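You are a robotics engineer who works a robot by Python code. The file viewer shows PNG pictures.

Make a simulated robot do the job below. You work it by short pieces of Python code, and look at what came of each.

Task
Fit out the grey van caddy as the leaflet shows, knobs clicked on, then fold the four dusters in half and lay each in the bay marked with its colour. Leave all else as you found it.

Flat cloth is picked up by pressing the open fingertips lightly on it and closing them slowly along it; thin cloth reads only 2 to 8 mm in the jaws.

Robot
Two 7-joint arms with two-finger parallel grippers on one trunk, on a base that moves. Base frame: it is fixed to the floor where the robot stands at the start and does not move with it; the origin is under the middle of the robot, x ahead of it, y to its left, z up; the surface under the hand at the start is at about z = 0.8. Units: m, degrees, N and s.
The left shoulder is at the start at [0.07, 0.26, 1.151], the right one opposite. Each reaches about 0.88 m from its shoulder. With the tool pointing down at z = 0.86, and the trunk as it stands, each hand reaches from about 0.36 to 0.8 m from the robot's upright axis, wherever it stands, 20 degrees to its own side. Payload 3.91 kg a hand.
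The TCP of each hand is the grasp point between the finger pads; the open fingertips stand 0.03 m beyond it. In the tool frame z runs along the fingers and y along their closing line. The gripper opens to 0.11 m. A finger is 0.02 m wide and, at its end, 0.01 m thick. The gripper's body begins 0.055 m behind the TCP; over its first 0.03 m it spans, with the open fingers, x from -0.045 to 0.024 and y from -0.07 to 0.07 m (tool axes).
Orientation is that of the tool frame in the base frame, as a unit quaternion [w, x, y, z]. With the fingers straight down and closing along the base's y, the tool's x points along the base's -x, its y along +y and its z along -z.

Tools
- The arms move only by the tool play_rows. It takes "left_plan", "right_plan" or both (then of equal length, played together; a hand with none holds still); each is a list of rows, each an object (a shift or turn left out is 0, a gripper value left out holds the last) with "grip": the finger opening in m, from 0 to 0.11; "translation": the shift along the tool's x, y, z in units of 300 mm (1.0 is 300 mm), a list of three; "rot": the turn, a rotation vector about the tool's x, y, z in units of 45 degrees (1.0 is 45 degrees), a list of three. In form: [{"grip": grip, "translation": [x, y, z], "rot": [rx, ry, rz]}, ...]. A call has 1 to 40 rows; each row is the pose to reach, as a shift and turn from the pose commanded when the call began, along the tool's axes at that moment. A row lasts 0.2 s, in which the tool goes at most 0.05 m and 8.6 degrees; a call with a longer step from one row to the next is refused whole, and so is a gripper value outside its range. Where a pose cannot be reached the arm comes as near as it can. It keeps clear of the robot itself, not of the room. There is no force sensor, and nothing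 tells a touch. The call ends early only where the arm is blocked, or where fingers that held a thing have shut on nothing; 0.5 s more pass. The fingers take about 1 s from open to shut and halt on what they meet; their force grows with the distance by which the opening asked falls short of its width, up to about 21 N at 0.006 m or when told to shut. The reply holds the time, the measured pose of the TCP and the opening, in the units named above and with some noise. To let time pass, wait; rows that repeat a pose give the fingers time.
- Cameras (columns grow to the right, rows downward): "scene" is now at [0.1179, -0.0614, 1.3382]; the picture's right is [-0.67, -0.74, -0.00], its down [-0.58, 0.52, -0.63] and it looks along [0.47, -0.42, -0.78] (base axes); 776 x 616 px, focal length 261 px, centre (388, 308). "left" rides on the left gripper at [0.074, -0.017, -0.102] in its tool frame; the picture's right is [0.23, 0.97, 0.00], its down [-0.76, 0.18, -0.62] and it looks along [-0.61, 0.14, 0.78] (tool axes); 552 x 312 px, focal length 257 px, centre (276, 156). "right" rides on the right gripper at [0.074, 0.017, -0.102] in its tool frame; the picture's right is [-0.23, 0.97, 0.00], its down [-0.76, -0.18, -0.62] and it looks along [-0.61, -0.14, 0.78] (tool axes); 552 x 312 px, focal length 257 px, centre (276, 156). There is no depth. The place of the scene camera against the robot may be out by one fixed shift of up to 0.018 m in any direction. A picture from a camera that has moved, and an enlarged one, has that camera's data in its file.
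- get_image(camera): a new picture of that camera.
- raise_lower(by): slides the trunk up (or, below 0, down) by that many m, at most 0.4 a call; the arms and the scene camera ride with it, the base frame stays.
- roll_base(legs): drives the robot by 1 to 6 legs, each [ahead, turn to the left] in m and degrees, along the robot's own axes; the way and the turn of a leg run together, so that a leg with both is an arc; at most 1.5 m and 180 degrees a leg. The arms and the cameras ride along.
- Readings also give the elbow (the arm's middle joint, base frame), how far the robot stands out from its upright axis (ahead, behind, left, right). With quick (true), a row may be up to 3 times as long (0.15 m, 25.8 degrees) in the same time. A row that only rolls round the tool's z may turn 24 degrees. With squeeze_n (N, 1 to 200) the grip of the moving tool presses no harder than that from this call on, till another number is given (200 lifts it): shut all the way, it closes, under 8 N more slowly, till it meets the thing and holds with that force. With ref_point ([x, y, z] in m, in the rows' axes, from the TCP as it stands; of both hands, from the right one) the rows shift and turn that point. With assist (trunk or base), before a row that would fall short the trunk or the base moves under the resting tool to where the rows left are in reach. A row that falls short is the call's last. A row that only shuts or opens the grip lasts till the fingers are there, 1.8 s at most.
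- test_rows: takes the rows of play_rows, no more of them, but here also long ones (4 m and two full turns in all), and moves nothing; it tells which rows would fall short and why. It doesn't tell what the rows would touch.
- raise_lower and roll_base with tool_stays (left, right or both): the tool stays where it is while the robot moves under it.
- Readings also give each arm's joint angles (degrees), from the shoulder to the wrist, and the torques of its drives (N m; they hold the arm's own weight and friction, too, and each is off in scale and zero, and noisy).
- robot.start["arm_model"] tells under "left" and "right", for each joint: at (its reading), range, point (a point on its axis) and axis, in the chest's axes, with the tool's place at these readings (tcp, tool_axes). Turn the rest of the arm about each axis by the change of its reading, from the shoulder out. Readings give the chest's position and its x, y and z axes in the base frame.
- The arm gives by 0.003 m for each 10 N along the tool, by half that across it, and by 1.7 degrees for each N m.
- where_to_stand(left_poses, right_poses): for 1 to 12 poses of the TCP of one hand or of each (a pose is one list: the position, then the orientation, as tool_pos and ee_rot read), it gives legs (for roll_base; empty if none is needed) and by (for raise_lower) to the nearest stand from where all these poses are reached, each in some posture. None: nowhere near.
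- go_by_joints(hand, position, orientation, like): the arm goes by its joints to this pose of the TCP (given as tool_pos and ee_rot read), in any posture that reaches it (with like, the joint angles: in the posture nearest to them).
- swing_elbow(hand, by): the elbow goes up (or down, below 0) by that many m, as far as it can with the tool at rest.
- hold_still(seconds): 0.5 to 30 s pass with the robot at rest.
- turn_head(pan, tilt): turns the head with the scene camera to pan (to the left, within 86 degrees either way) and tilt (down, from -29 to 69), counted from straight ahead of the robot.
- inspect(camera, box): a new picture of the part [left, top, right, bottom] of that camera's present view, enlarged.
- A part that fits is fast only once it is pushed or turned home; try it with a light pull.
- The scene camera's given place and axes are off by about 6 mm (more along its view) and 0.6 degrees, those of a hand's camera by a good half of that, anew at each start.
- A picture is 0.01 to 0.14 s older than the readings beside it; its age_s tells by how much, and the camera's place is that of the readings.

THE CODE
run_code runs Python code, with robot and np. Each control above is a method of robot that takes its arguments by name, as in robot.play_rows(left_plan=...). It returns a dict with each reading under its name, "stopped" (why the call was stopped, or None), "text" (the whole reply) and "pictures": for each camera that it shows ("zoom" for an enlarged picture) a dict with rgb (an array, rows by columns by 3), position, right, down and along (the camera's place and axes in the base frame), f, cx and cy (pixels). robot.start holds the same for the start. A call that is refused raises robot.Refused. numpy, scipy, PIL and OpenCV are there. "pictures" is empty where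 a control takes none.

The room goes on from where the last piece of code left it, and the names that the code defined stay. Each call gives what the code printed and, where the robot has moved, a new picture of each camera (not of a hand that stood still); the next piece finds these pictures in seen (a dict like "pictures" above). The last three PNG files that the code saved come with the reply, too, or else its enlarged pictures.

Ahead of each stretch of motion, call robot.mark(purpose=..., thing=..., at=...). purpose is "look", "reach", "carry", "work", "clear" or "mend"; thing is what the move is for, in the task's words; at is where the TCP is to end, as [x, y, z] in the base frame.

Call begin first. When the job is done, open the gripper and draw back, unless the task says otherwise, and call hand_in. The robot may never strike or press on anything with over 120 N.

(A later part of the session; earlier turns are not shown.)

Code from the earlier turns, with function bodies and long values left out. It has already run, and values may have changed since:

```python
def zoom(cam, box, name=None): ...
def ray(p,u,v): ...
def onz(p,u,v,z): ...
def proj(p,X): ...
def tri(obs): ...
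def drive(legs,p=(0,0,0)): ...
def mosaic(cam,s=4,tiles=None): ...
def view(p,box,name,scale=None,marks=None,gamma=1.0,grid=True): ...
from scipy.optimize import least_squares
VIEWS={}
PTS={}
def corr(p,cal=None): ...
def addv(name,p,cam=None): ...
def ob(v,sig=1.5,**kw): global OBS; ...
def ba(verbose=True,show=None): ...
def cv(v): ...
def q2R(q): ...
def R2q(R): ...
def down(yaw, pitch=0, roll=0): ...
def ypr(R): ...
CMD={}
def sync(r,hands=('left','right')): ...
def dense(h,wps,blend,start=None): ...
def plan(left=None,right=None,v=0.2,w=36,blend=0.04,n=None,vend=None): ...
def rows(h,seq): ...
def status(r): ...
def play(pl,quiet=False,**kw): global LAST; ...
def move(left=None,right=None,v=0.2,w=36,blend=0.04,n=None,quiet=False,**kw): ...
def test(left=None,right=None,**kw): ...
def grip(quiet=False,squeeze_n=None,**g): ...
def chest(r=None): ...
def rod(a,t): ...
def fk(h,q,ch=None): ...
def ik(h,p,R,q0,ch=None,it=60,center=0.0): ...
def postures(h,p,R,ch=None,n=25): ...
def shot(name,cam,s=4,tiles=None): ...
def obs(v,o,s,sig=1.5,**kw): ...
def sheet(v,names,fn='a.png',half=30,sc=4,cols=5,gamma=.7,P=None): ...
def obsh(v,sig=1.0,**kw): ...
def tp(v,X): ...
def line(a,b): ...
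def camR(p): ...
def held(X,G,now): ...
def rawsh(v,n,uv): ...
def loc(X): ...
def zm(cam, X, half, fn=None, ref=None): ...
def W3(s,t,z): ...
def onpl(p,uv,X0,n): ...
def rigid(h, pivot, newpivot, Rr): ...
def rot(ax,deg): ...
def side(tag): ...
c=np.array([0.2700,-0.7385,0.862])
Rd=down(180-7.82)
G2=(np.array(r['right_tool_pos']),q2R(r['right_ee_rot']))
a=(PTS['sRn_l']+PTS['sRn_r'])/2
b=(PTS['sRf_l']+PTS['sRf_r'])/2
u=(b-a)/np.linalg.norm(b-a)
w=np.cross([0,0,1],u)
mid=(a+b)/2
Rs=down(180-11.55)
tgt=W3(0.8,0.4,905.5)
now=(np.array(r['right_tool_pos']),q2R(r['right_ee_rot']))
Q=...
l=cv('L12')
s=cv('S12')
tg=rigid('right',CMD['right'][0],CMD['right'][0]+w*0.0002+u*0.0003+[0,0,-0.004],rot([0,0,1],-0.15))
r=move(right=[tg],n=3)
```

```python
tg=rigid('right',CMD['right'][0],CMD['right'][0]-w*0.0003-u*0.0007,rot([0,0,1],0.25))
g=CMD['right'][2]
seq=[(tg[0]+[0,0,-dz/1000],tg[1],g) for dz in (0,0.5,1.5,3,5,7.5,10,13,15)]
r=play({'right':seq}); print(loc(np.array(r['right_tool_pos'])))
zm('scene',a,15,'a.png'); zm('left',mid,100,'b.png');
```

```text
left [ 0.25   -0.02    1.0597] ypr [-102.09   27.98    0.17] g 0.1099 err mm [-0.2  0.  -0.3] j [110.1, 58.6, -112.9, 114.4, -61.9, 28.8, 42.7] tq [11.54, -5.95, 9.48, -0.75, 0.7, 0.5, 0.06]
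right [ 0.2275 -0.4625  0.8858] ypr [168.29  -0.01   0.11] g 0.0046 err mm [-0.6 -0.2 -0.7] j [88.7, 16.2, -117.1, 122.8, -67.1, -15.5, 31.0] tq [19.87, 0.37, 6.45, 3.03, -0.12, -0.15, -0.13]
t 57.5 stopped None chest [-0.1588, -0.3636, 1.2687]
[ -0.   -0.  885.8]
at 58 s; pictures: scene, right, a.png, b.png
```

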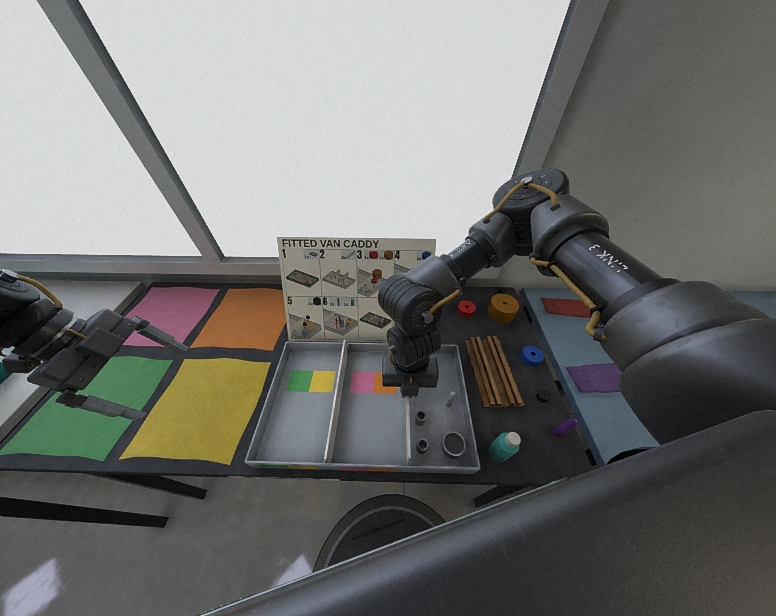

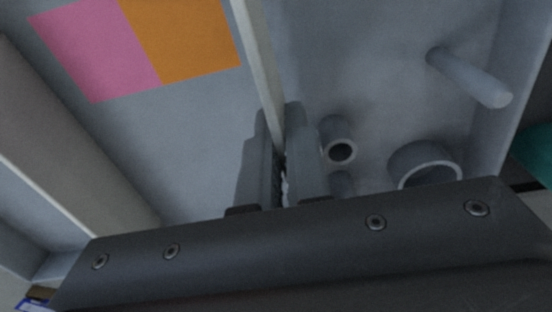

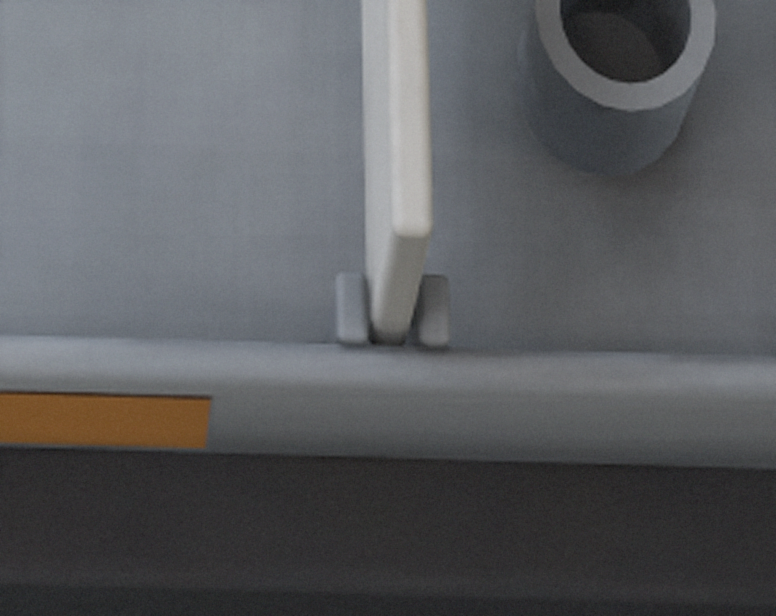

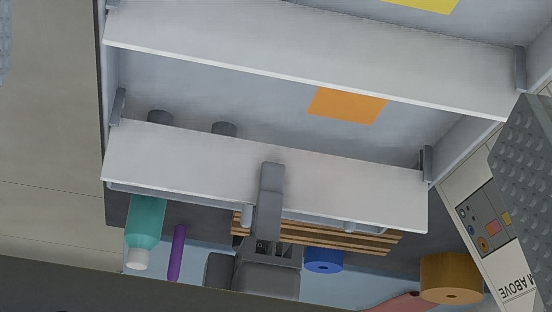

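```python
p0=CMD['right'][0].copy(); p0[2]=0.8595
robot.mark(purpose="carry", thing="second divider", at=p0.tolist())
r=move(right=[(p0,None)],v=0.04)
robot.mark(purpose="clear", thing="second divider", at=(p0+[0,0,.09]).tolist())
r=grip(right=0.028,quiet=True)
red=PTS['red']; YU=78.5
robot.mark(purpose="reach", thing="red roll", at=[red[0],red[1],0.837])
wps=[(p0+[0,0,0.085],None,0.028),(np.array([0.40,-0.68,0.96]),down(105),0.06),(np.array([red[0],red[1],0.915]),down(YU),0.075)]
t_=test(right=wps+[(np.array([red[0],red[1],0.837]),down(YU))])
assert 'every row' in t_['text']
r=move(right=wps,v=0.2,w=40,blend=0.04)
from scipy.ndimage import map_coordinates, gaussian_filter, gaussian_filter1d
def circ(p,c,r0,dr=0.002,sign=0,arc=None,R=None,ch=None,it=3):
    # fit a level circle (or one in the plane of R's x,y) of about radius r0 round c; returns centre, radius, rms, points
    g=p['rgb'].astype(np.float32); c=np.array(c,float); E=np.eye(3) if R is None else R.as_matrix()
    uv=proj(p,c); rad=int(np.linalg.norm(proj(p,c+E[:,0]*(r0+dr)*1.5)-uv)+np.linalg.norm(proj(p,c+E[:,1]*(r0+dr)*1.5)-uv))+20
    x0,y0=max(0,int(uv[0])-rad),max(0,int(uv[1])-rad); g=g[y0:int(uv[1])+rad,x0:int(uv[0])+rad]
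    g=gaussian_filter(g,(1,1,0))
    for k in range(it):
        th=np.radians(np.linspace(*(arc or (0,357)),120)); rr=r0+np.linspace(-dr,dr,81)
        D=np.cos(th)[:,None]*E[:,0]+np.sin(th)[:,None]*E[:,1]
        X=c+D[:,None,:]*rr[None,:,None]; q=proj(p,X)-.5
        I=np.stack([map_coordinates(g[...,j],[q[...,1]-y0,q[...,0]-x0],order=1,mode='nearest') for j in range(3)],-1)
        G=gaussian_filter1d(gaussian_filter1d(I,2,axis=1,order=1),1,axis=0)
        S=np.linalg.norm(G,axis=-1) if sign==0 else sign*G.sum(-1)
        j=S.argmax(1); wgt=np.clip(S.max(1)/np.median(S.max(1)),0,1)*((j>0)&(j<80)); pts=np.c_[np.cos(th),np.sin(th)]*rr[j][:,None]
        f=lambda x:(np.linalg.norm(pts-x[:2],axis=1)-x[2])*wgt*1000
        s=least_squares(f,[0,0,r0],loss='cauchy',f_scale=0.1,x_scale=1e-3); cc=c; c=c+E[:,:2]@s.x[:2]; r0=s.x[2]; dr=max(dr*0.6,0.0007)
    th=np.linspace(0,2*np.pi,90)
    return c,r0,np.median(np.abs(s.fun)),proj(p,c+r0*(np.cos(th)[:,None]*E[:,0]+np.sin(th)[:,None]*E[:,1]))
def showc(v,fits,fn='a.png',pad=40,gamma=.7,size=800):
    A=np.concatenate([f[3] for f in fits]); box=[*(A.min(0)-pad),*(A.max(0)+pad)]
    view(VIEWS[v] if isinstance(v,str) else v,box,fn,size/max(box[2]-box[0],box[3]-box[1]),marks=[f[3] for f in fits],gamma=gamma)
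    for f in fits: print(f[0],'r',round(f[1]*1000,2),'med',round(f[2],3))
shot('R13','right')
f1=circ(cv('R13'),red,0.0065,0.003,1); f2=circ(cv('R13'),f1[0],0.025,0.004); showc('R13',[f1,f2])
f3=circ(cv('R12'),PTS['ring'],0.023,0.003,1); f4=circ(cv('R12'),PTS['slvF'],0.0078,0.002,1); f5=circ(cv('R12'),PTS['slvN'],0.0078,0.002,1); showc('R12',[f3,f4,f5],'b.png')
```

```text
left [ 0.2497 -0.0199  1.0599] ypr [-102.09   27.98    0.17] g 0.1099 err mm [-0.5  0.1 -0.1] j [110.1, 58.6, -112.9, 114.4, -61.9, 28.8, 42.7] tq [11.34, -5.88, 9.4, -0.82, 0.83, 0.44, -0.01]
right [ 0.2279 -0.4628  0.861 ] ypr [168.29  -0.24   0.09] g 0.0046 err mm [-0.2 -0.5  1.5] j [85.4, 16.1, -118.3, 119.7, -66.0, -18.2, 28.1] tq [17.08, -0.09, 5.68, 2.9, 0.23, 0.12, -0.2]
t 58.9 stopped None chest [-0.1592, -0.3635, 1.2689]
20 rows: every row is in reach
left [ 0.2498 -0.0202  1.0599] ypr [-102.09   27.98    0.17] g 0.1099 err mm [-0.4 -0.2 -0.1] j [109.9, 58.6, -112.9, 114.4, -61.7, 28.6, 42.6] tq [11.44, -6.46, 9.49, -0.73, 0.72, 0.53, 0.03]
right [ 0.4927 -0.7249  0.9147] ypr [78.55  0.16  0.02] g 0.0745 err mm [-0.4 -0.7 -0.3] j [90.7, 36.0, -116.3, 60.7, -67.3, 12.9, 44.2] tq [23.96, 0.84, 5.5, 0.14, -0.11, 0.0, -0.21]
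t 63.4 stopped None chest [-0.1591, -0.3638, 1.2703]
[ 0.4947 -0.7235  0.8214] r 7.07 med 0.004
[ 0.4947 -0.7235  0.8214] r 27.15 med 0.03
[ 0.1077 -0.5416  0.8326] r 21.15 med 0.024
[ 0.1767 -0.4853  0.84  ] r 8.64 med 0.015
[ 0.118  -0.4734  0.8402] r 8.6 med 0.02
at 63 s; pictures: scene, right, a.png, b.png
```

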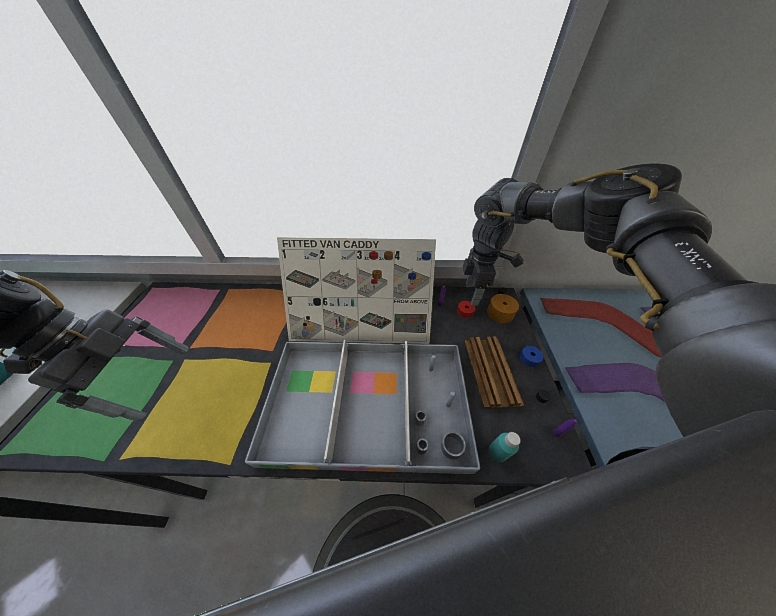

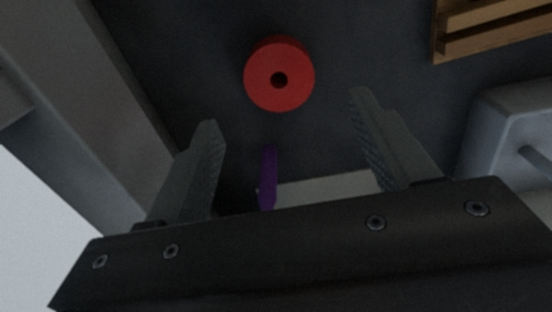

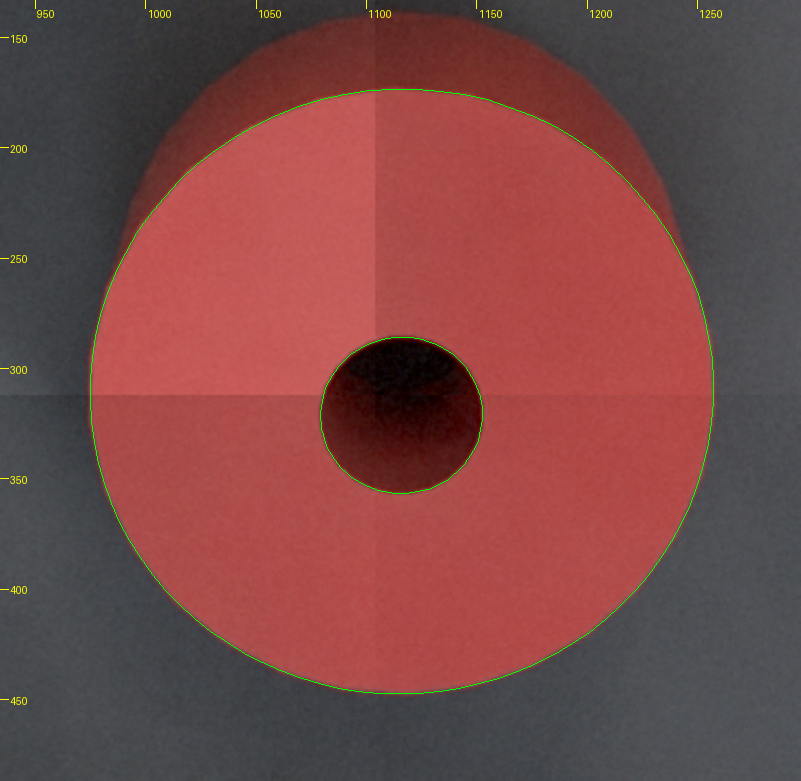

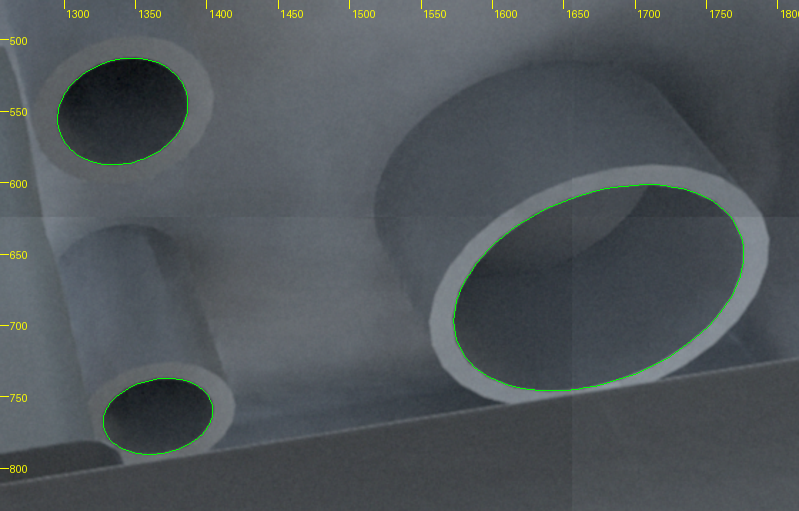

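```python
ob('R13',0.7,red=proj(cv('R13'),f1[0])); ob('R12',0.7,ring=proj(cv('R12'),f3[0]),slvF=proj(cv('R12'),f4[0]),slvN=proj(cv('R12'),f5[0]))
ba(show=['red','ring','slvF','slvN','pegN','pegF','brown','blue'])
red=onz(cv('R13'),*proj(cv('R13'),PTS['red']),PTS['red'][2])
r=move(right=[(np.array([red[0],red[1],0.837]),down(YU),0.072)],v=0.12)
r=grip(right=0.0,squeeze_n=15)
def totool(v,X): p=VIEWS[v]; return p['R'].inv().apply(X-p['tcp'])
shot('R14','right',4,lambda i,j:0<i<3 and j<3)
f1=circ(cv('R14'),red,0.007,0.003,1); f2=circ(cv('R14'),f1[0],0.027,0.002); showc('R14',[f1,f2]); print(totool('R14',f1[0]))
```

```text
scene [ 1.9 13.   5.7] [0.03 0.17 0.45] sd [1.1 1.2 0.7] [0.1  0.09 0.07]
left [-0.3  0.7 -5.3] [ 0.19  0.01 -0.08] sd [0.5 0.4 0.6] [0.06 0.06 0.07]
right [-2.4 -1.6  2.9] [ 0.16 -0.49  0.32] sd [0.4 0.4 0.5] [0.08 0.06 0.06]
blue [ 0.2928 -0.8394  0.8219] [0.4 0.4 0.8] L4:0.2 S4:0.6 R4:1.1 R5:1.0 S5:0.6 R6:0.2
brown [ 0.4672 -0.835   0.845 ] [0.9 0.8 1.2] S4:0.1 R5:1.0 S5:0.3 L6:0.7
pegF [ 0.3037 -0.5492  0.8728] [0.3 0.4 0.6] L5:0.5 S5:0.6 L6:0.7 R6:0.5
pegN [ 0.2019 -0.5644  0.8733] [0.3 0.3 0.5] L4:1.8 S5:0.7 L6:0.9 R6:0.5 R12:0.2
red [ 0.4941 -0.7239  0.8215] [0.5 0.5 1. ] S4:1.0 L5:1.4 R5:0.6 S5:0.6 R13:0.2
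ring [ 0.1091 -0.5409  0.8337] [0.4 0.3 0.6] L4:3.7 S4:0.7 S5:0.3 R12:0.3
slvF [ 0.1769 -0.4851  0.8402] [0.3 0.3 0.5] L4:1.0 S4:1.5 S5:0.7 L6:0.2 R6:0.5 R12:0.1
slvN [ 0.1183 -0.4733  0.8403] [0.3 0.3 0.6] L4:0.2 S4:0.2 S5:0.7 L6:0.4 R6:0.8 R12:0.2
big: [('R6', 'sRn_r', array([1.7, 2. ]))]
left [ 0.2499 -0.02    1.0598] ypr [-102.09   27.98    0.17] g 0.1099 err mm [-0.3  0.  -0.2] j [109.8, 58.6, -113.0, 114.4, -61.6, 28.5, 42.6] tq [11.62, -6.19, 9.51, -0.8, 0.71, 0.54, 0.04]
right [ 0.4938 -0.7239  0.8371] ypr [78.55 -0.02  0.16] g 0.0717 err mm [-0.3 -0.   0.1] j [82.2, 31.5, -119.4, 51.1, -58.9, 14.8, 42.5] tq [25.23, 2.5, 5.19, 0.06, -0.08, -0.12, -0.11]
t 65.0 stopped None chest [-0.1589, -0.3636, 1.2712]
left [ 0.2499 -0.02    1.0598] ypr [-102.09   27.98    0.17] g 0.1099 err mm [-0.3  0.  -0.2] j [109.8, 58.6, -113.0, 114.4, -61.6, 28.5, 42.6] tq [11.65, -5.73, 9.6, -0.75, 0.71, 0.51, 0.04]
right [ 0.4938 -0.7236  0.8367] ypr [78.55 -0.02  0.16] g 0.0528 err mm [-0.3  0.3 -0.3] j [82.1, 31.5, -119.4, 51.2, -58.9, 14.7, 42.5] tq [23.98, 2.01, 4.51, -0.23, -0.27, 0.02, -0.14]
t 66.2 stopped None chest [-0.1589, -0.3636, 1.2712]
[ 0.4937 -0.7231  0.8215] r 7.12 med 0.002
[ 0.4937 -0.7231  0.8215] r 27.15 med 0.019
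[-0.0004  0.0002  0.0152]
at 66 s; pictures: scene, right, a.png
```

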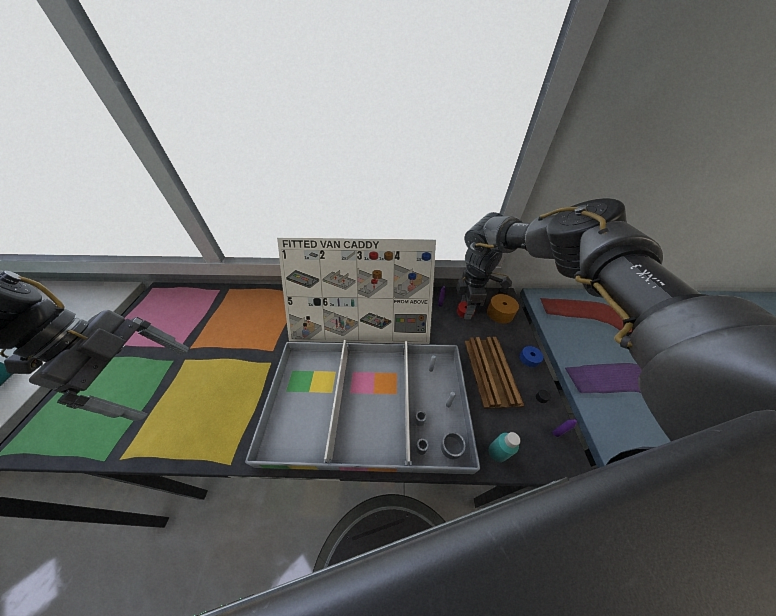

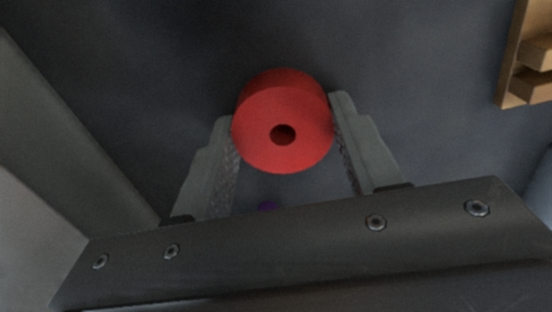

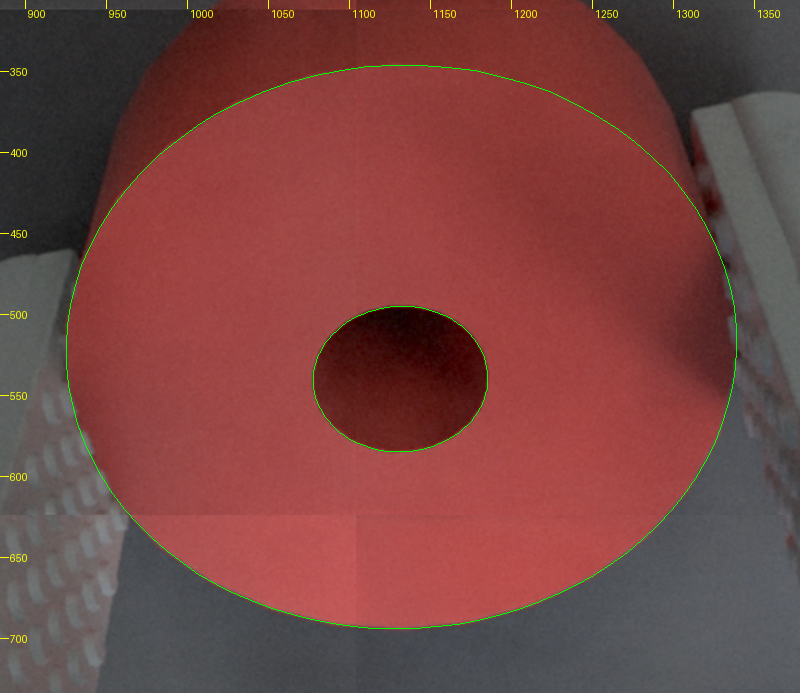

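```python
off=totool('R14',f1[0]); Rr=down(YU)
def over(X,R,off,z): p=np.array(X)-R.apply([off[0],off[1],0]); p[2]=z; return p
pN=PTS['pegN']; hv=over(pN,Rr,off,0.915)
wps=[(CMD['right'][0]+[0,0,0.10],Rr),(hv+[0,0,0.028],Rr),(hv,Rr)]
t_=test(right=wps+[(hv-[0,0,0.072],Rr)]); assert 'every row' in t_['text']
robot.mark(purpose="carry", thing="red roll", at=[hv[0],hv[1],0.844])
r=move(right=wps,v=0.2,blend=0.04)
shot('R15','right',4,lambda i,j:j<3)
f1=circ(cv('R15'),tp('R15',off),0.007,0.002,1); print(totool('R15',f1[0]),f1[0]-pN)
sheet('R15',['pegF','slvF','slvN','o_nr','o_fr','op_n'],'a.png',half=60,sc=2.5 and 2,cols=6)
zm('left',pN,25,'b.png'); zm('scene',pN,25,'c.png');
```

```text
16 rows: every row is in reach
left [ 0.2498 -0.0201  1.06  ] ypr [-102.09   27.98    0.17] g 0.1099 err mm [-0.4 -0.1  0. ] j [110.1, 58.6, -112.9, 114.4, -61.8, 28.7, 42.7] tq [11.3, -6.11, 9.47, -1.01, 0.73, 0.48, 0.03]
right [ 0.2014 -0.5658  0.9146] ypr [78.55 -0.02  0.16] g 0.0528 err mm [-0.6 -0.9 -0.4] j [90.7, 33.9, -116.7, 137.8, -71.1, -18.7, 117.6] tq [16.72, 0.87, 5.33, 3.45, -0.01, -0.09, -0.22]
t 69.5 stopped None chest [-0.1591, -0.3636, 1.269]
[-0.0004  0.0003  0.0152] [-0.0007 -0.0009  0.0261]
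at 70 s; pictures: scene, right, a.png, b.png, c.png
```

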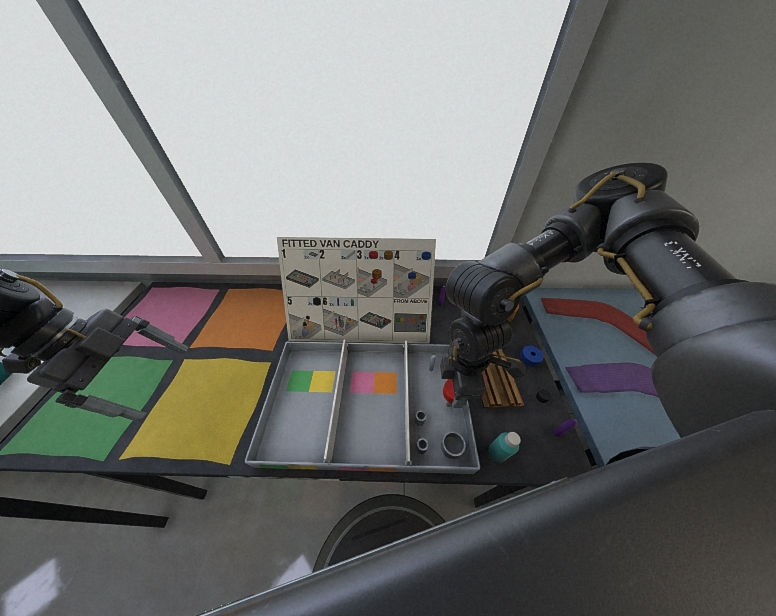

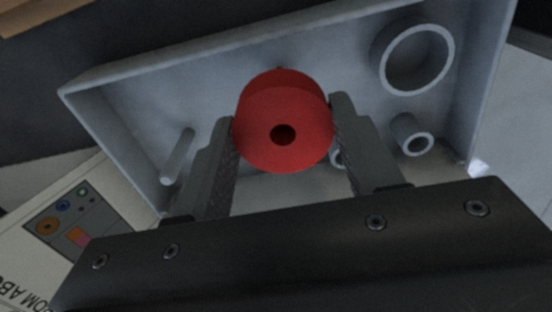

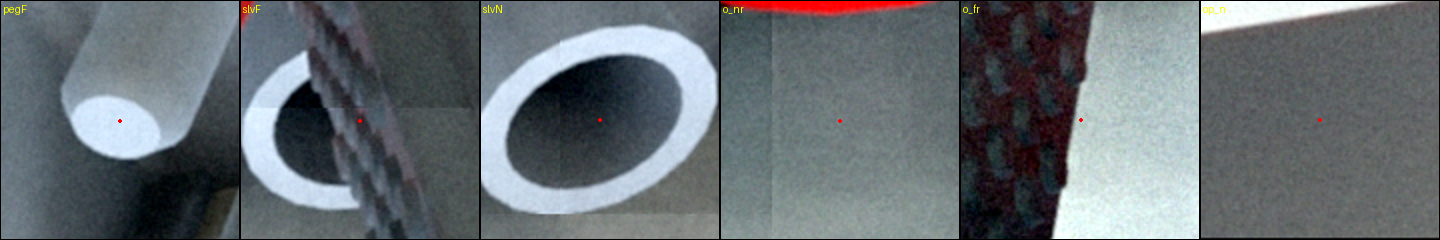

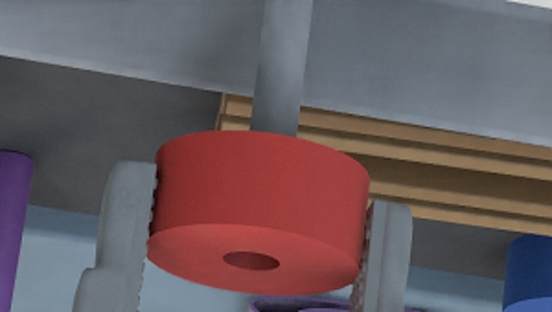

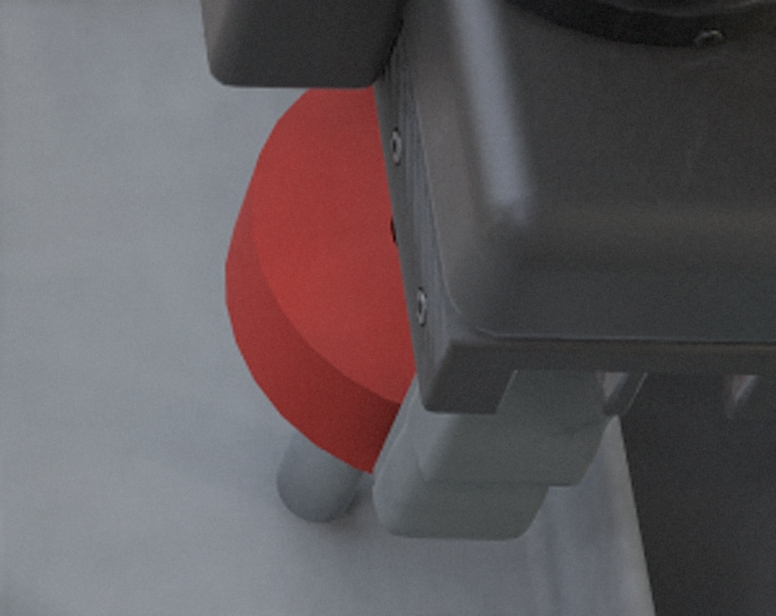

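```python
obsh('R15',pegF=(116,127),slvN=(594,121))
p0=CMD['right'][0]+[0.0004,0.0005,0]; p0[2]=0.911; p1=p0.copy(); p1[2]=0.8432
r=move(right=[(p0,None),(p1,None)],v=0.05,blend=0.002)
shot('R16','right',4,lambda i,j:j<3)
view(VIEWS['R16'],[500,100,1800,900],'a.png',.7,gamma=.7)
```

```text
left [ 0.2494 -0.0198  1.06  ] ypr [-102.09   27.98    0.17] g 0.1099 err mm [-0.8  0.2  0. ] j [110.1, 58.6, -112.9, 114.4, -61.8, 28.7, 42.7] tq [11.27, -6.1, 9.46, -0.75, 0.79, 0.47, 0.02]
right [ 0.2024 -0.5647  0.8445] ypr [78.55 -0.09  0.07] g 0.0528 err mm [ 0.  -0.3  1.3] j [80.0, 33.9, -118.1, 128.0, -67.3, -26.8, 107.7] tq [15.1, 1.77, 4.93, 4.07, 0.23, 0.08, -0.14]
t 71.8 stopped None chest [-0.1596, -0.3633, 1.2691]
at 72 s; pictures: scene, right, a.png
```

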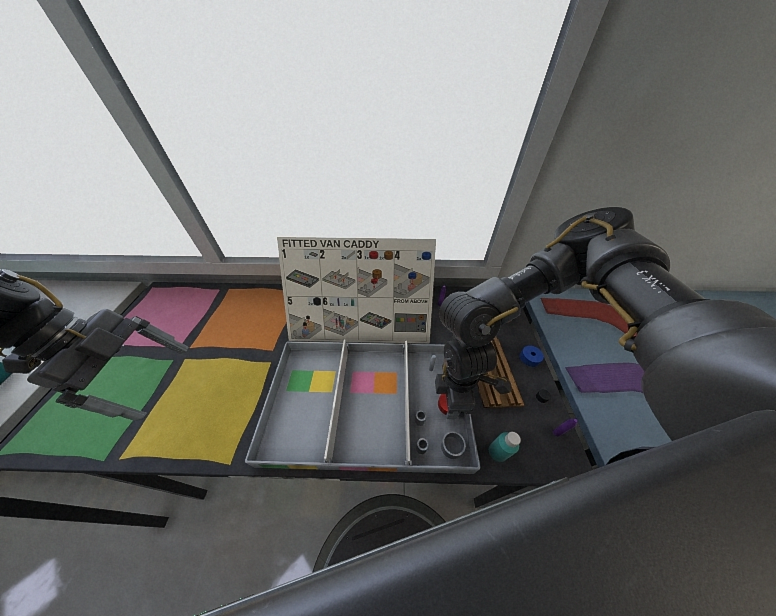

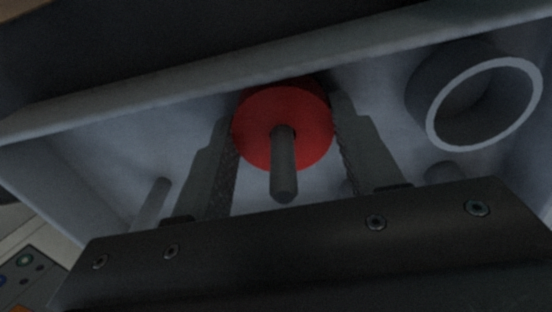

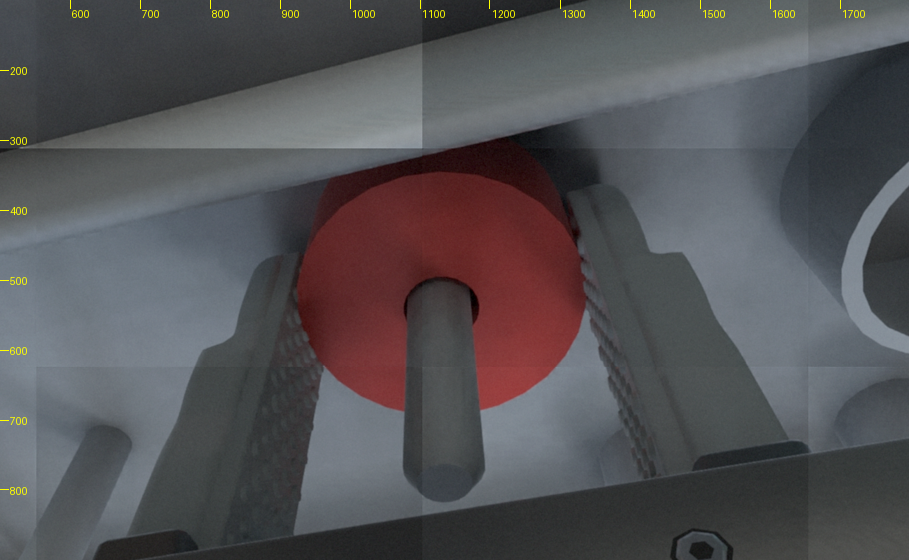

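```python
TH=np.radians(-11.46); Aa=np.array([np.cos(TH),np.sin(TH),0]); Ll=np.array([-np.sin(TH),np.cos(TH),0])
def al(X): return np.round([X@Aa,X@Ll,X[2]],4)
for n in ('brown','knob2','mk2','red','pegF','pegN','knob1','blue','mk1','cap','ring','slvN','slvF'): print(n,al(PTS[n]))
print('table far edge',al(onz(cv('S5'),1900,1149,0.8)),al(onz(cv('S5'),2055,1151,0.8)),al(onz(cv('R5'),1000,617,0.8)))
view(VIEWS['S6'],[1700,900,2300,1300],'a.png',1.8,gamma=.6)
view(VIEWS['R5'],[600,450,1500,900],'b.png',1.3,gamma=.6)
view(VIEWS['R13'],[0,0,1400,900],'c.png',.8,gamma=.6)
```

```text
brown [ 0.6238 -0.7256  0.845 ]
knob2 [ 0.7113 -0.7546  0.8155]
mk2 [ 0.6566 -0.5316  0.8824]
red [ 0.6281 -0.6113  0.8215]
pegF [ 0.4068 -0.4779  0.8728]
pegN [ 0.31   -0.513   0.8733]
knob1 [ 0.3372 -0.7556  0.8172]
blue [ 0.4537 -0.7644  0.8219]
mk1 [ 0.2525 -0.7585  0.8831]
cap [ 0.2082 -0.6103  0.9029]
ring [ 0.2144 -0.5084  0.8337]
slvN [ 0.21   -0.4403  0.8403]
slvF [ 0.2698 -0.4402  0.8402]
table far edge [ 0.7443 -0.6656  0.8   ] [ 0.7447 -0.804   0.8   ] [ 0.745  -0.7425  0.8   ]
at 72 s; pictures: a.png, b.png, c.png
```

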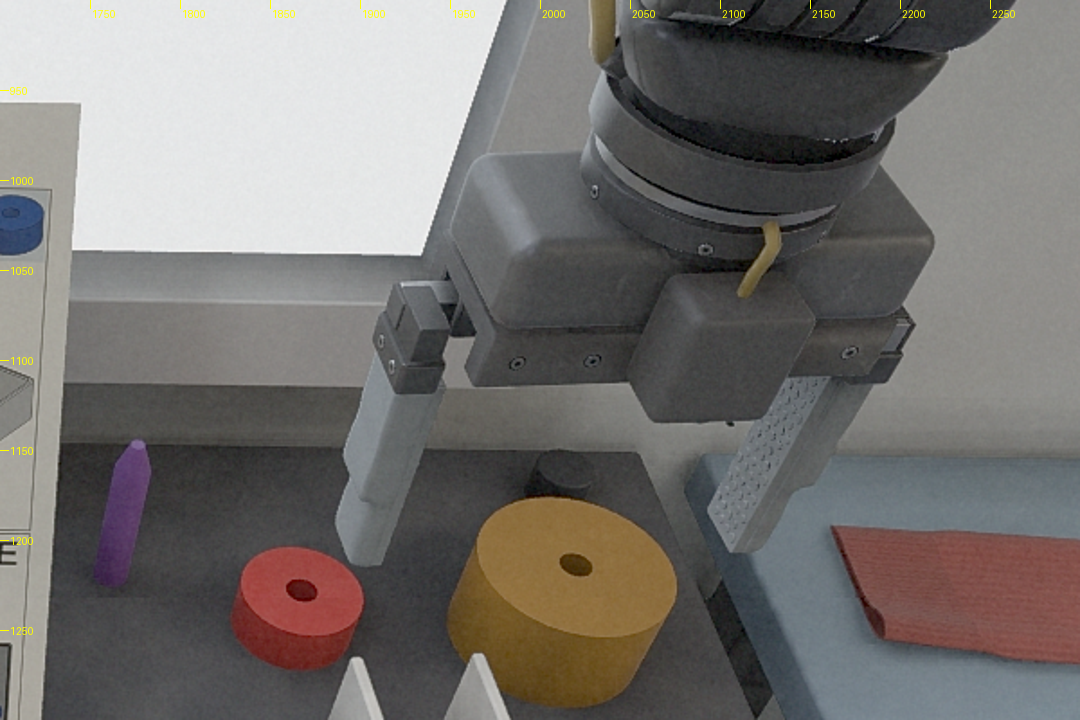

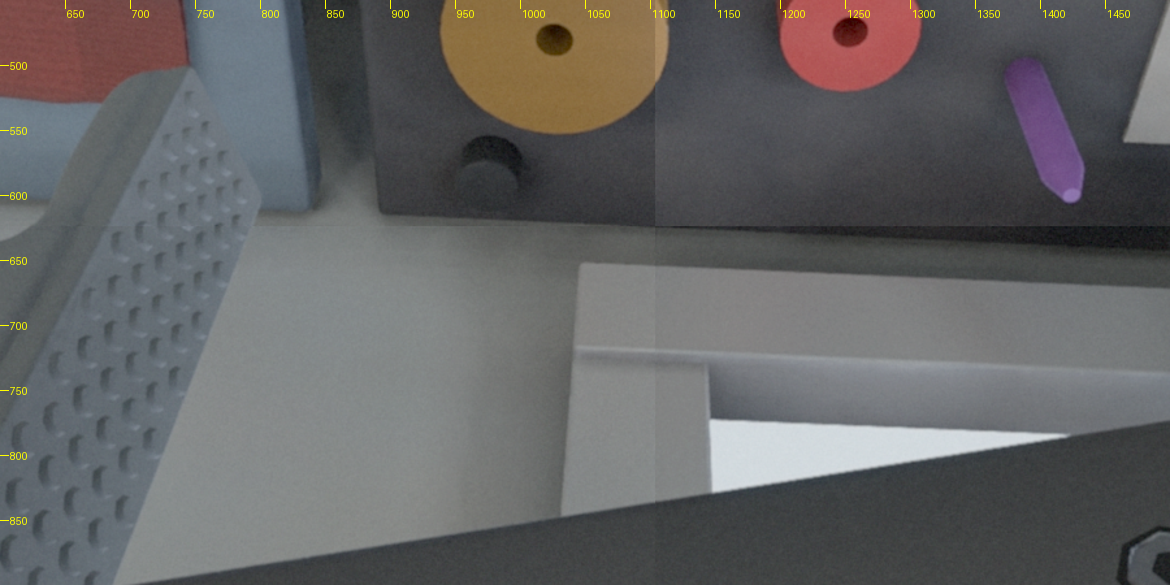

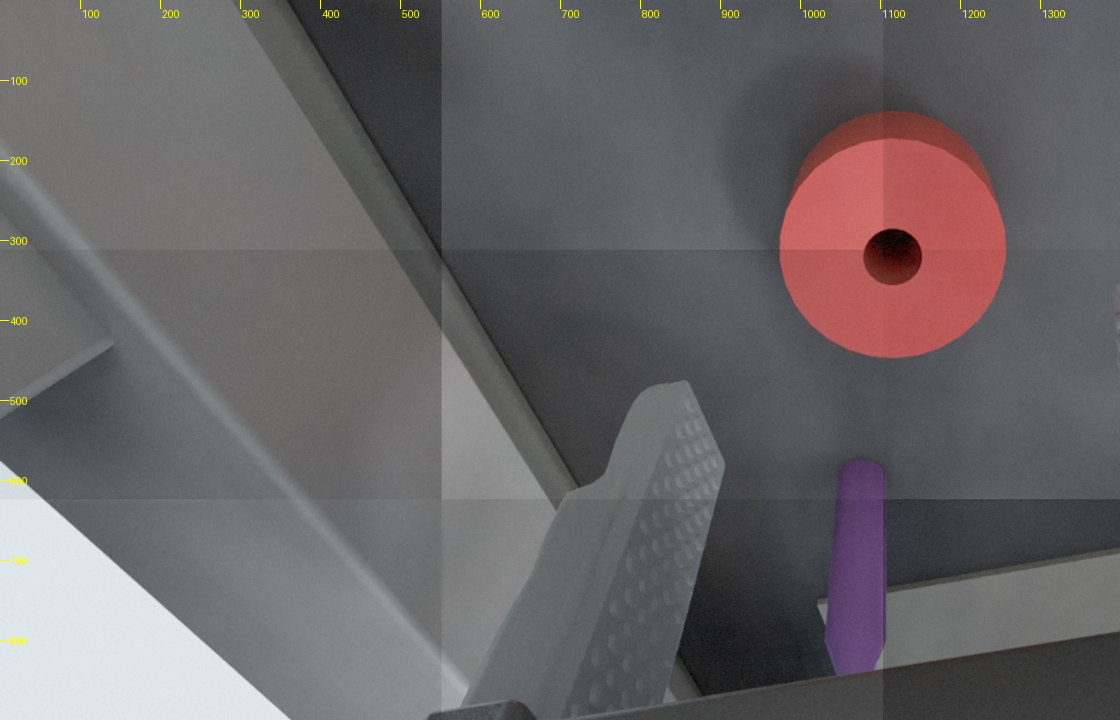

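```python
X,e=tri([(cv('R5'),600+709/1.3,450+364/1.3),(cv('R13'),113/.8,343/.8)]); print(al(X),e)
for z in (0.84,0.85,0.86): print(al(onz(cv('R13'),400/.8,272/.8,z)),al(onz(cv('R5'),600+582/1.3,450+263/1.3,z)))
print(al(onpl(cv('R5'),(600+576/1.3,450+348/1.3),X,Aa)))
s5=cv('S5'); print('leaflet top right',al(onpl(s5,(1744,957),Aa*0.65,Aa)),'bottom right',al(onz(s5,1718,1374,0.8)), al(tri([(s5,1744,957),(cv('L6'),0,0)])[0]) if 0 else '')
```

```text
[ 0.7151 -0.6625  0.9211] [array([-0.9,  1. ]), array([8.8, 1.2])]
[ 0.7326 -0.6411  0.84  ] [ 0.7368 -0.7126  0.84  ]
[ 0.7256 -0.6437  0.85  ] [ 0.7283 -0.7123  0.85  ]
[ 0.7186 -0.6464  0.86  ] [ 0.7199 -0.712   0.86  ]
[ 0.7151 -0.7118  0.9151]
leaflet top right [ 0.65   -0.4822  1.0593] bottom right [ 0.497  -0.4823  0.8   ]
at 72 s; pictures: none, as the robot has not moved
```

```python
br=PTS['brown']; f=circ(cv('R5'),br,0.04,0.005); print(f[:3])
p0=CMD['right'][0].copy(); Rb=down(28)
wps=[(p0+[0,0,0.095],None,0.068),(np.array([0.36,-0.72,0.955]),down(48),0.09),(np.array([br[0],br[1],0.925]),Rb,0.104)]
pF=PTS['pegF']
t_=test(right=wps+[(np.array([br[0],br[1],0.848]),Rb),(np.array([br[0],br[1],0.95]),Rb),(np.array([pF[0],pF[1],0.95]),down(30)),(np.array([pF[0],pF[1],0.855]),down(30))]); assert 'every row' in t_['text']
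robot.mark(purpose="clear", thing="red roll", at=(p0+[0,0,.095]).tolist())
r=grip(right=0.068,quiet=True)
robot.mark(purpose="reach", thing="brown roll", at=[br[0],br[1],0.848])
r=move(right=wps,v=0.2,w=40,blend=0.04)
shot('R17','right')
f1=circ(cv('R17'),br,0.007,0.003,1); f2=circ(cv('R17'),f1[0],f[1],0.003); showc('R17',[f1,f2])
sheet('R17',['knob2','mk2'],'b.png',half=100,sc=2,cols=2)
```

```text
(array([ 0.4682, -0.8349,  0.845 ]), np.float64(0.04221191057356494), np.float64(0.04689282511976367))
29 rows: every row is in reach
left [ 0.2499 -0.0202  1.06  ] ypr [-102.09   27.98    0.17] g 0.1099 err mm [-0.3 -0.2  0. ] j [109.8, 58.6, -113.0, 114.4, -61.7, 28.5, 42.6] tq [11.51, -6.22, 9.53, -0.73, 0.7, 0.49, 0.03]
right [ 0.4669 -0.8358  0.9251] ypr [28.13 -0.14 -0.08] g 0.1046 err mm [-0.3 -0.8  0.1] j [92.1, 46.2, -118.0, 58.4, -67.9, 14.7, 82.1] tq [22.12, 0.46, 5.89, 0.0, -0.05, -0.1, -0.11]
t 76.3 stopped None chest [-0.1589, -0.3638, 1.2711]
[ 0.4688 -0.835   0.845 ] r 7.09 med 0.019
[ 0.4688 -0.835   0.845 ] r 42.24 med 0.024
at 76 s; pictures: scene, right, a.png, b.png
```

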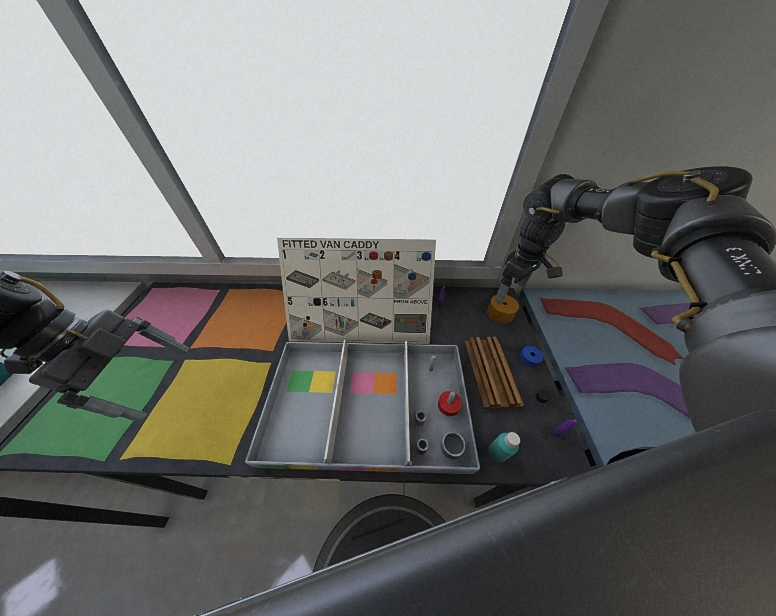

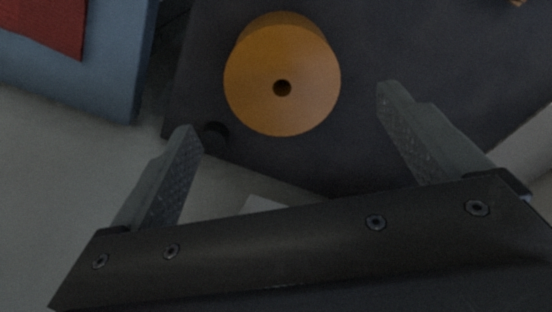

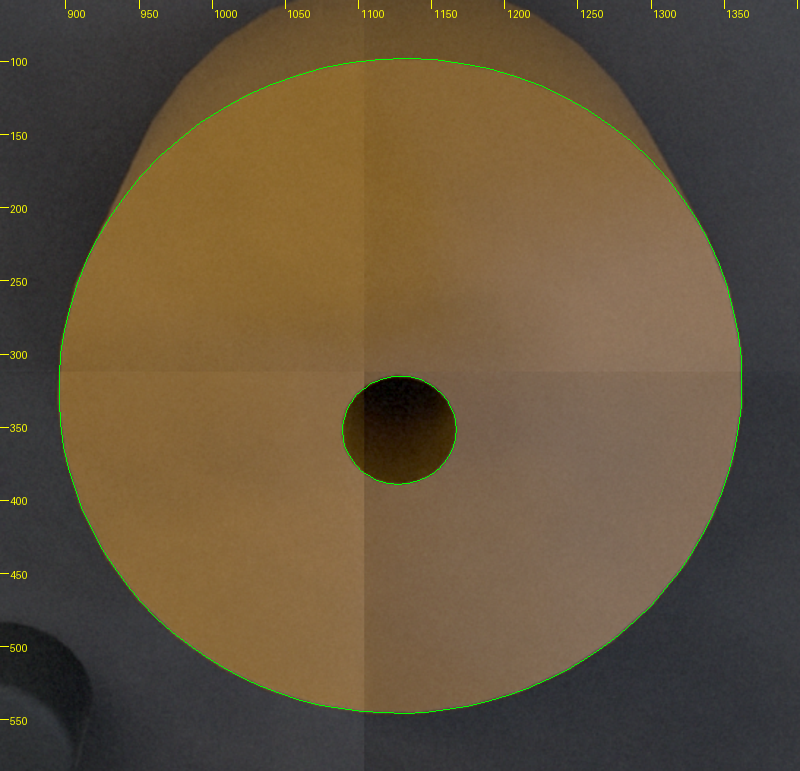

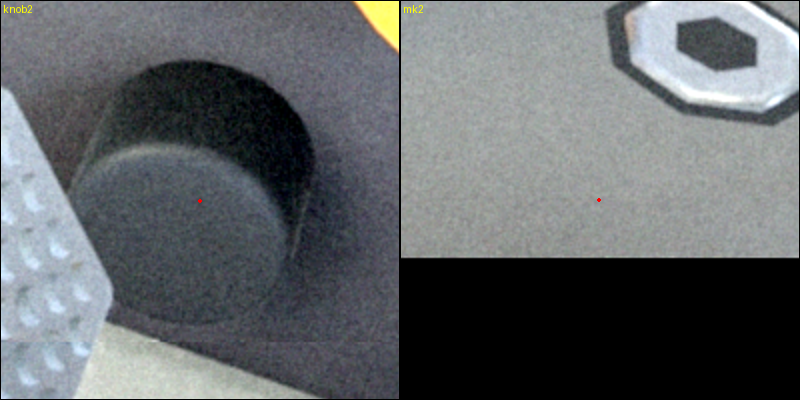

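```python
ob('R17',0.7,brown=proj(cv('R17'),f1[0])); obsh('R17',1.5,knob2=(177,237))
br=f1[0]
r=move(right=[(np.array([br[0],br[1],0.848]),Rb,0.104)],v=0.12,quiet=True)
r=grip(right=0.0,squeeze_n=18)
shot('R18','right',4,lambda i,j:0<i<3 and j<3)
f1=circ(cv('R18'),br,0.007,0.003,1); off=totool('R18',f1[0]); print(off,f1[1])
Rr=down(21); hv=over(pF,Rr,off,0.927)
wps=[(CMD['right'][0]+[0,0,0.10],Rb),(hv+[0,0,0.025],Rr),(hv,Rr)]
t_=test(right=wps+[(hv-[0,0,0.072],Rr)]); assert 'every row' in t_['text']
robot.mark(purpose="carry", thing="brown roll", at=[hv[0],hv[1],0.856])
r=move(right=wps,v=0.18,blend=0.04)
shot('R19','right',4,lambda i,j:j<3)
f1=circ(cv('R19'),tp('R19',off),0.007,0.002,1); f2=circ(cv('R19'),tp('R19',off),0.042,0.002); print(totool('R19',f1[0]),f1[0]-pF,f2[1])
sheet('R19',['sRf_l','sRf_r','o_fr','pegN','slvF'],'a.png',half=60,sc=2,cols=5)
zm('left',pF,35,'b.png');
```

```text
left [ 0.2502 -0.0202  1.0598] ypr [-102.09   27.98    0.17] g 0.1099 err mm [ 0.  -0.2 -0.2] j [110.0, 58.6, -112.9, 114.4, -61.7, 28.6, 42.6] tq [11.76, -5.86, 9.61, -0.63, 0.7, 0.51, 0.04]
right [ 0.4689 -0.835   0.8475] ypr [28.13 -0.22  0.06] g 0.0833 err mm [ 0.1 -0.  -0.5] j [82.9, 41.8, -120.4, 49.8, -58.8, 17.4, 81.8] tq [23.64, 2.66, 4.86, -0.97, -0.12, 0.06, -0.18]
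t 79.4 stopped None chest [-0.1586, -0.3638, 1.2702]
[-0.     -0.0001  0.0025] 0.007162585255701837
16 rows: every row is in reach
left [ 0.2499 -0.0199  1.0597] ypr [-102.09   27.98    0.17] g 0.1099 err mm [-0.3  0.1 -0.3] j [109.7, 58.6, -112.6, 114.4, -61.9, 28.6, 42.6] tq [11.59, -5.74, 9.58, -0.57, 0.71, 0.52, 0.07]
right [ 0.3034 -0.5492  0.9271] ypr [20.87  0.2  -0.15] g 0.0833 err mm [-0.2 -0.   0.1] j [92.7, 33.4, -112.0, 117.6, -70.8, -7.6, 157.2] tq [20.37, 0.22, 7.31, 2.14, -0.03, -0.12, -0.22]
t 83.5 stopped None chest [-0.1588, -0.3635, 1.2704]
[-0.0001 -0.0001  0.0025] [-0.0002 -0.      0.0518] 0.0425898779219258
at 84 s; pictures: scene, right, a.png, b.png
```

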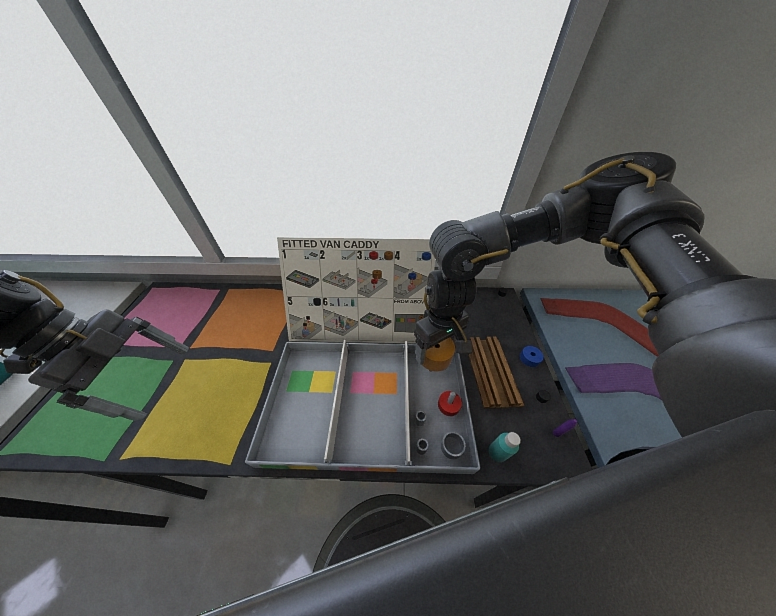

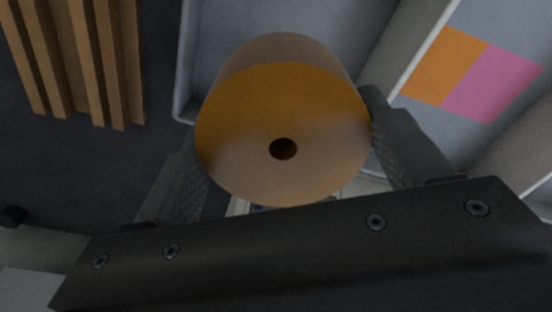

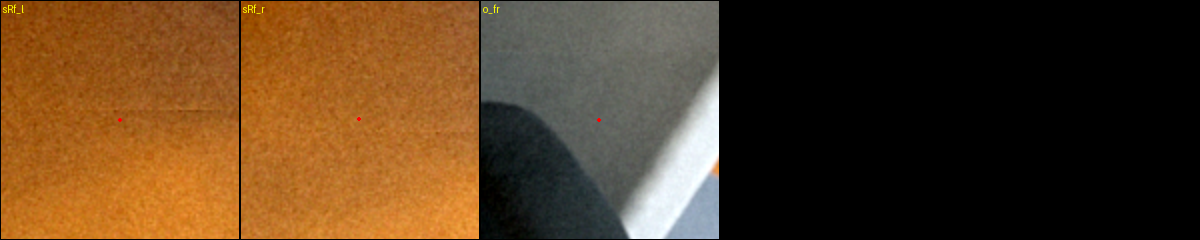

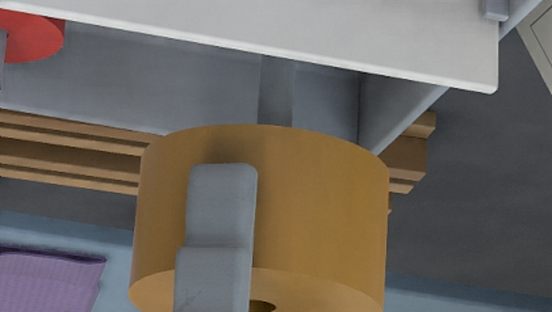

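```python
sheet('R19',['op_f','p_fl','p_nl','op_n'],'a.png',half=30,sc=4,cols=5)
p0=CMD['right'][0].copy(); p1=p0.copy(); p1[2]=0.8545
r=move(right=[(p1,None)],v=0.05)
shot('R20','right',4,lambda i,j:j<3)
view(VIEWS['R20'],[500,0,1800,900],'b.png',.7,gamma=.7)
```

```text
left [ 0.2502 -0.0197  1.0593] ypr [-102.09   27.98    0.17] g 0.1099 err mm [ 0.   0.3 -0.7] j [109.7, 58.6, -112.6, 114.4, -61.9, 28.5, 42.6] tq [11.9, -6.01, 9.73, -0.48, 0.6, 0.6, 0.08]
right [ 0.305  -0.5495  0.856 ] ypr [20.87  0.2  -0.15] g 0.0833 err mm [ 1.4 -0.3  1.5] j [84.0, 32.1, -114.4, 109.9, -65.4, -14.2, 150.5] tq [16.61, 1.75, 4.83, 4.19, -0.4, 0.79, -0.17]
t 85.9 stopped None chest [-0.1585, -0.3633, 1.2705]
at 86 s; pictures: scene, right, a.png, b.png
```

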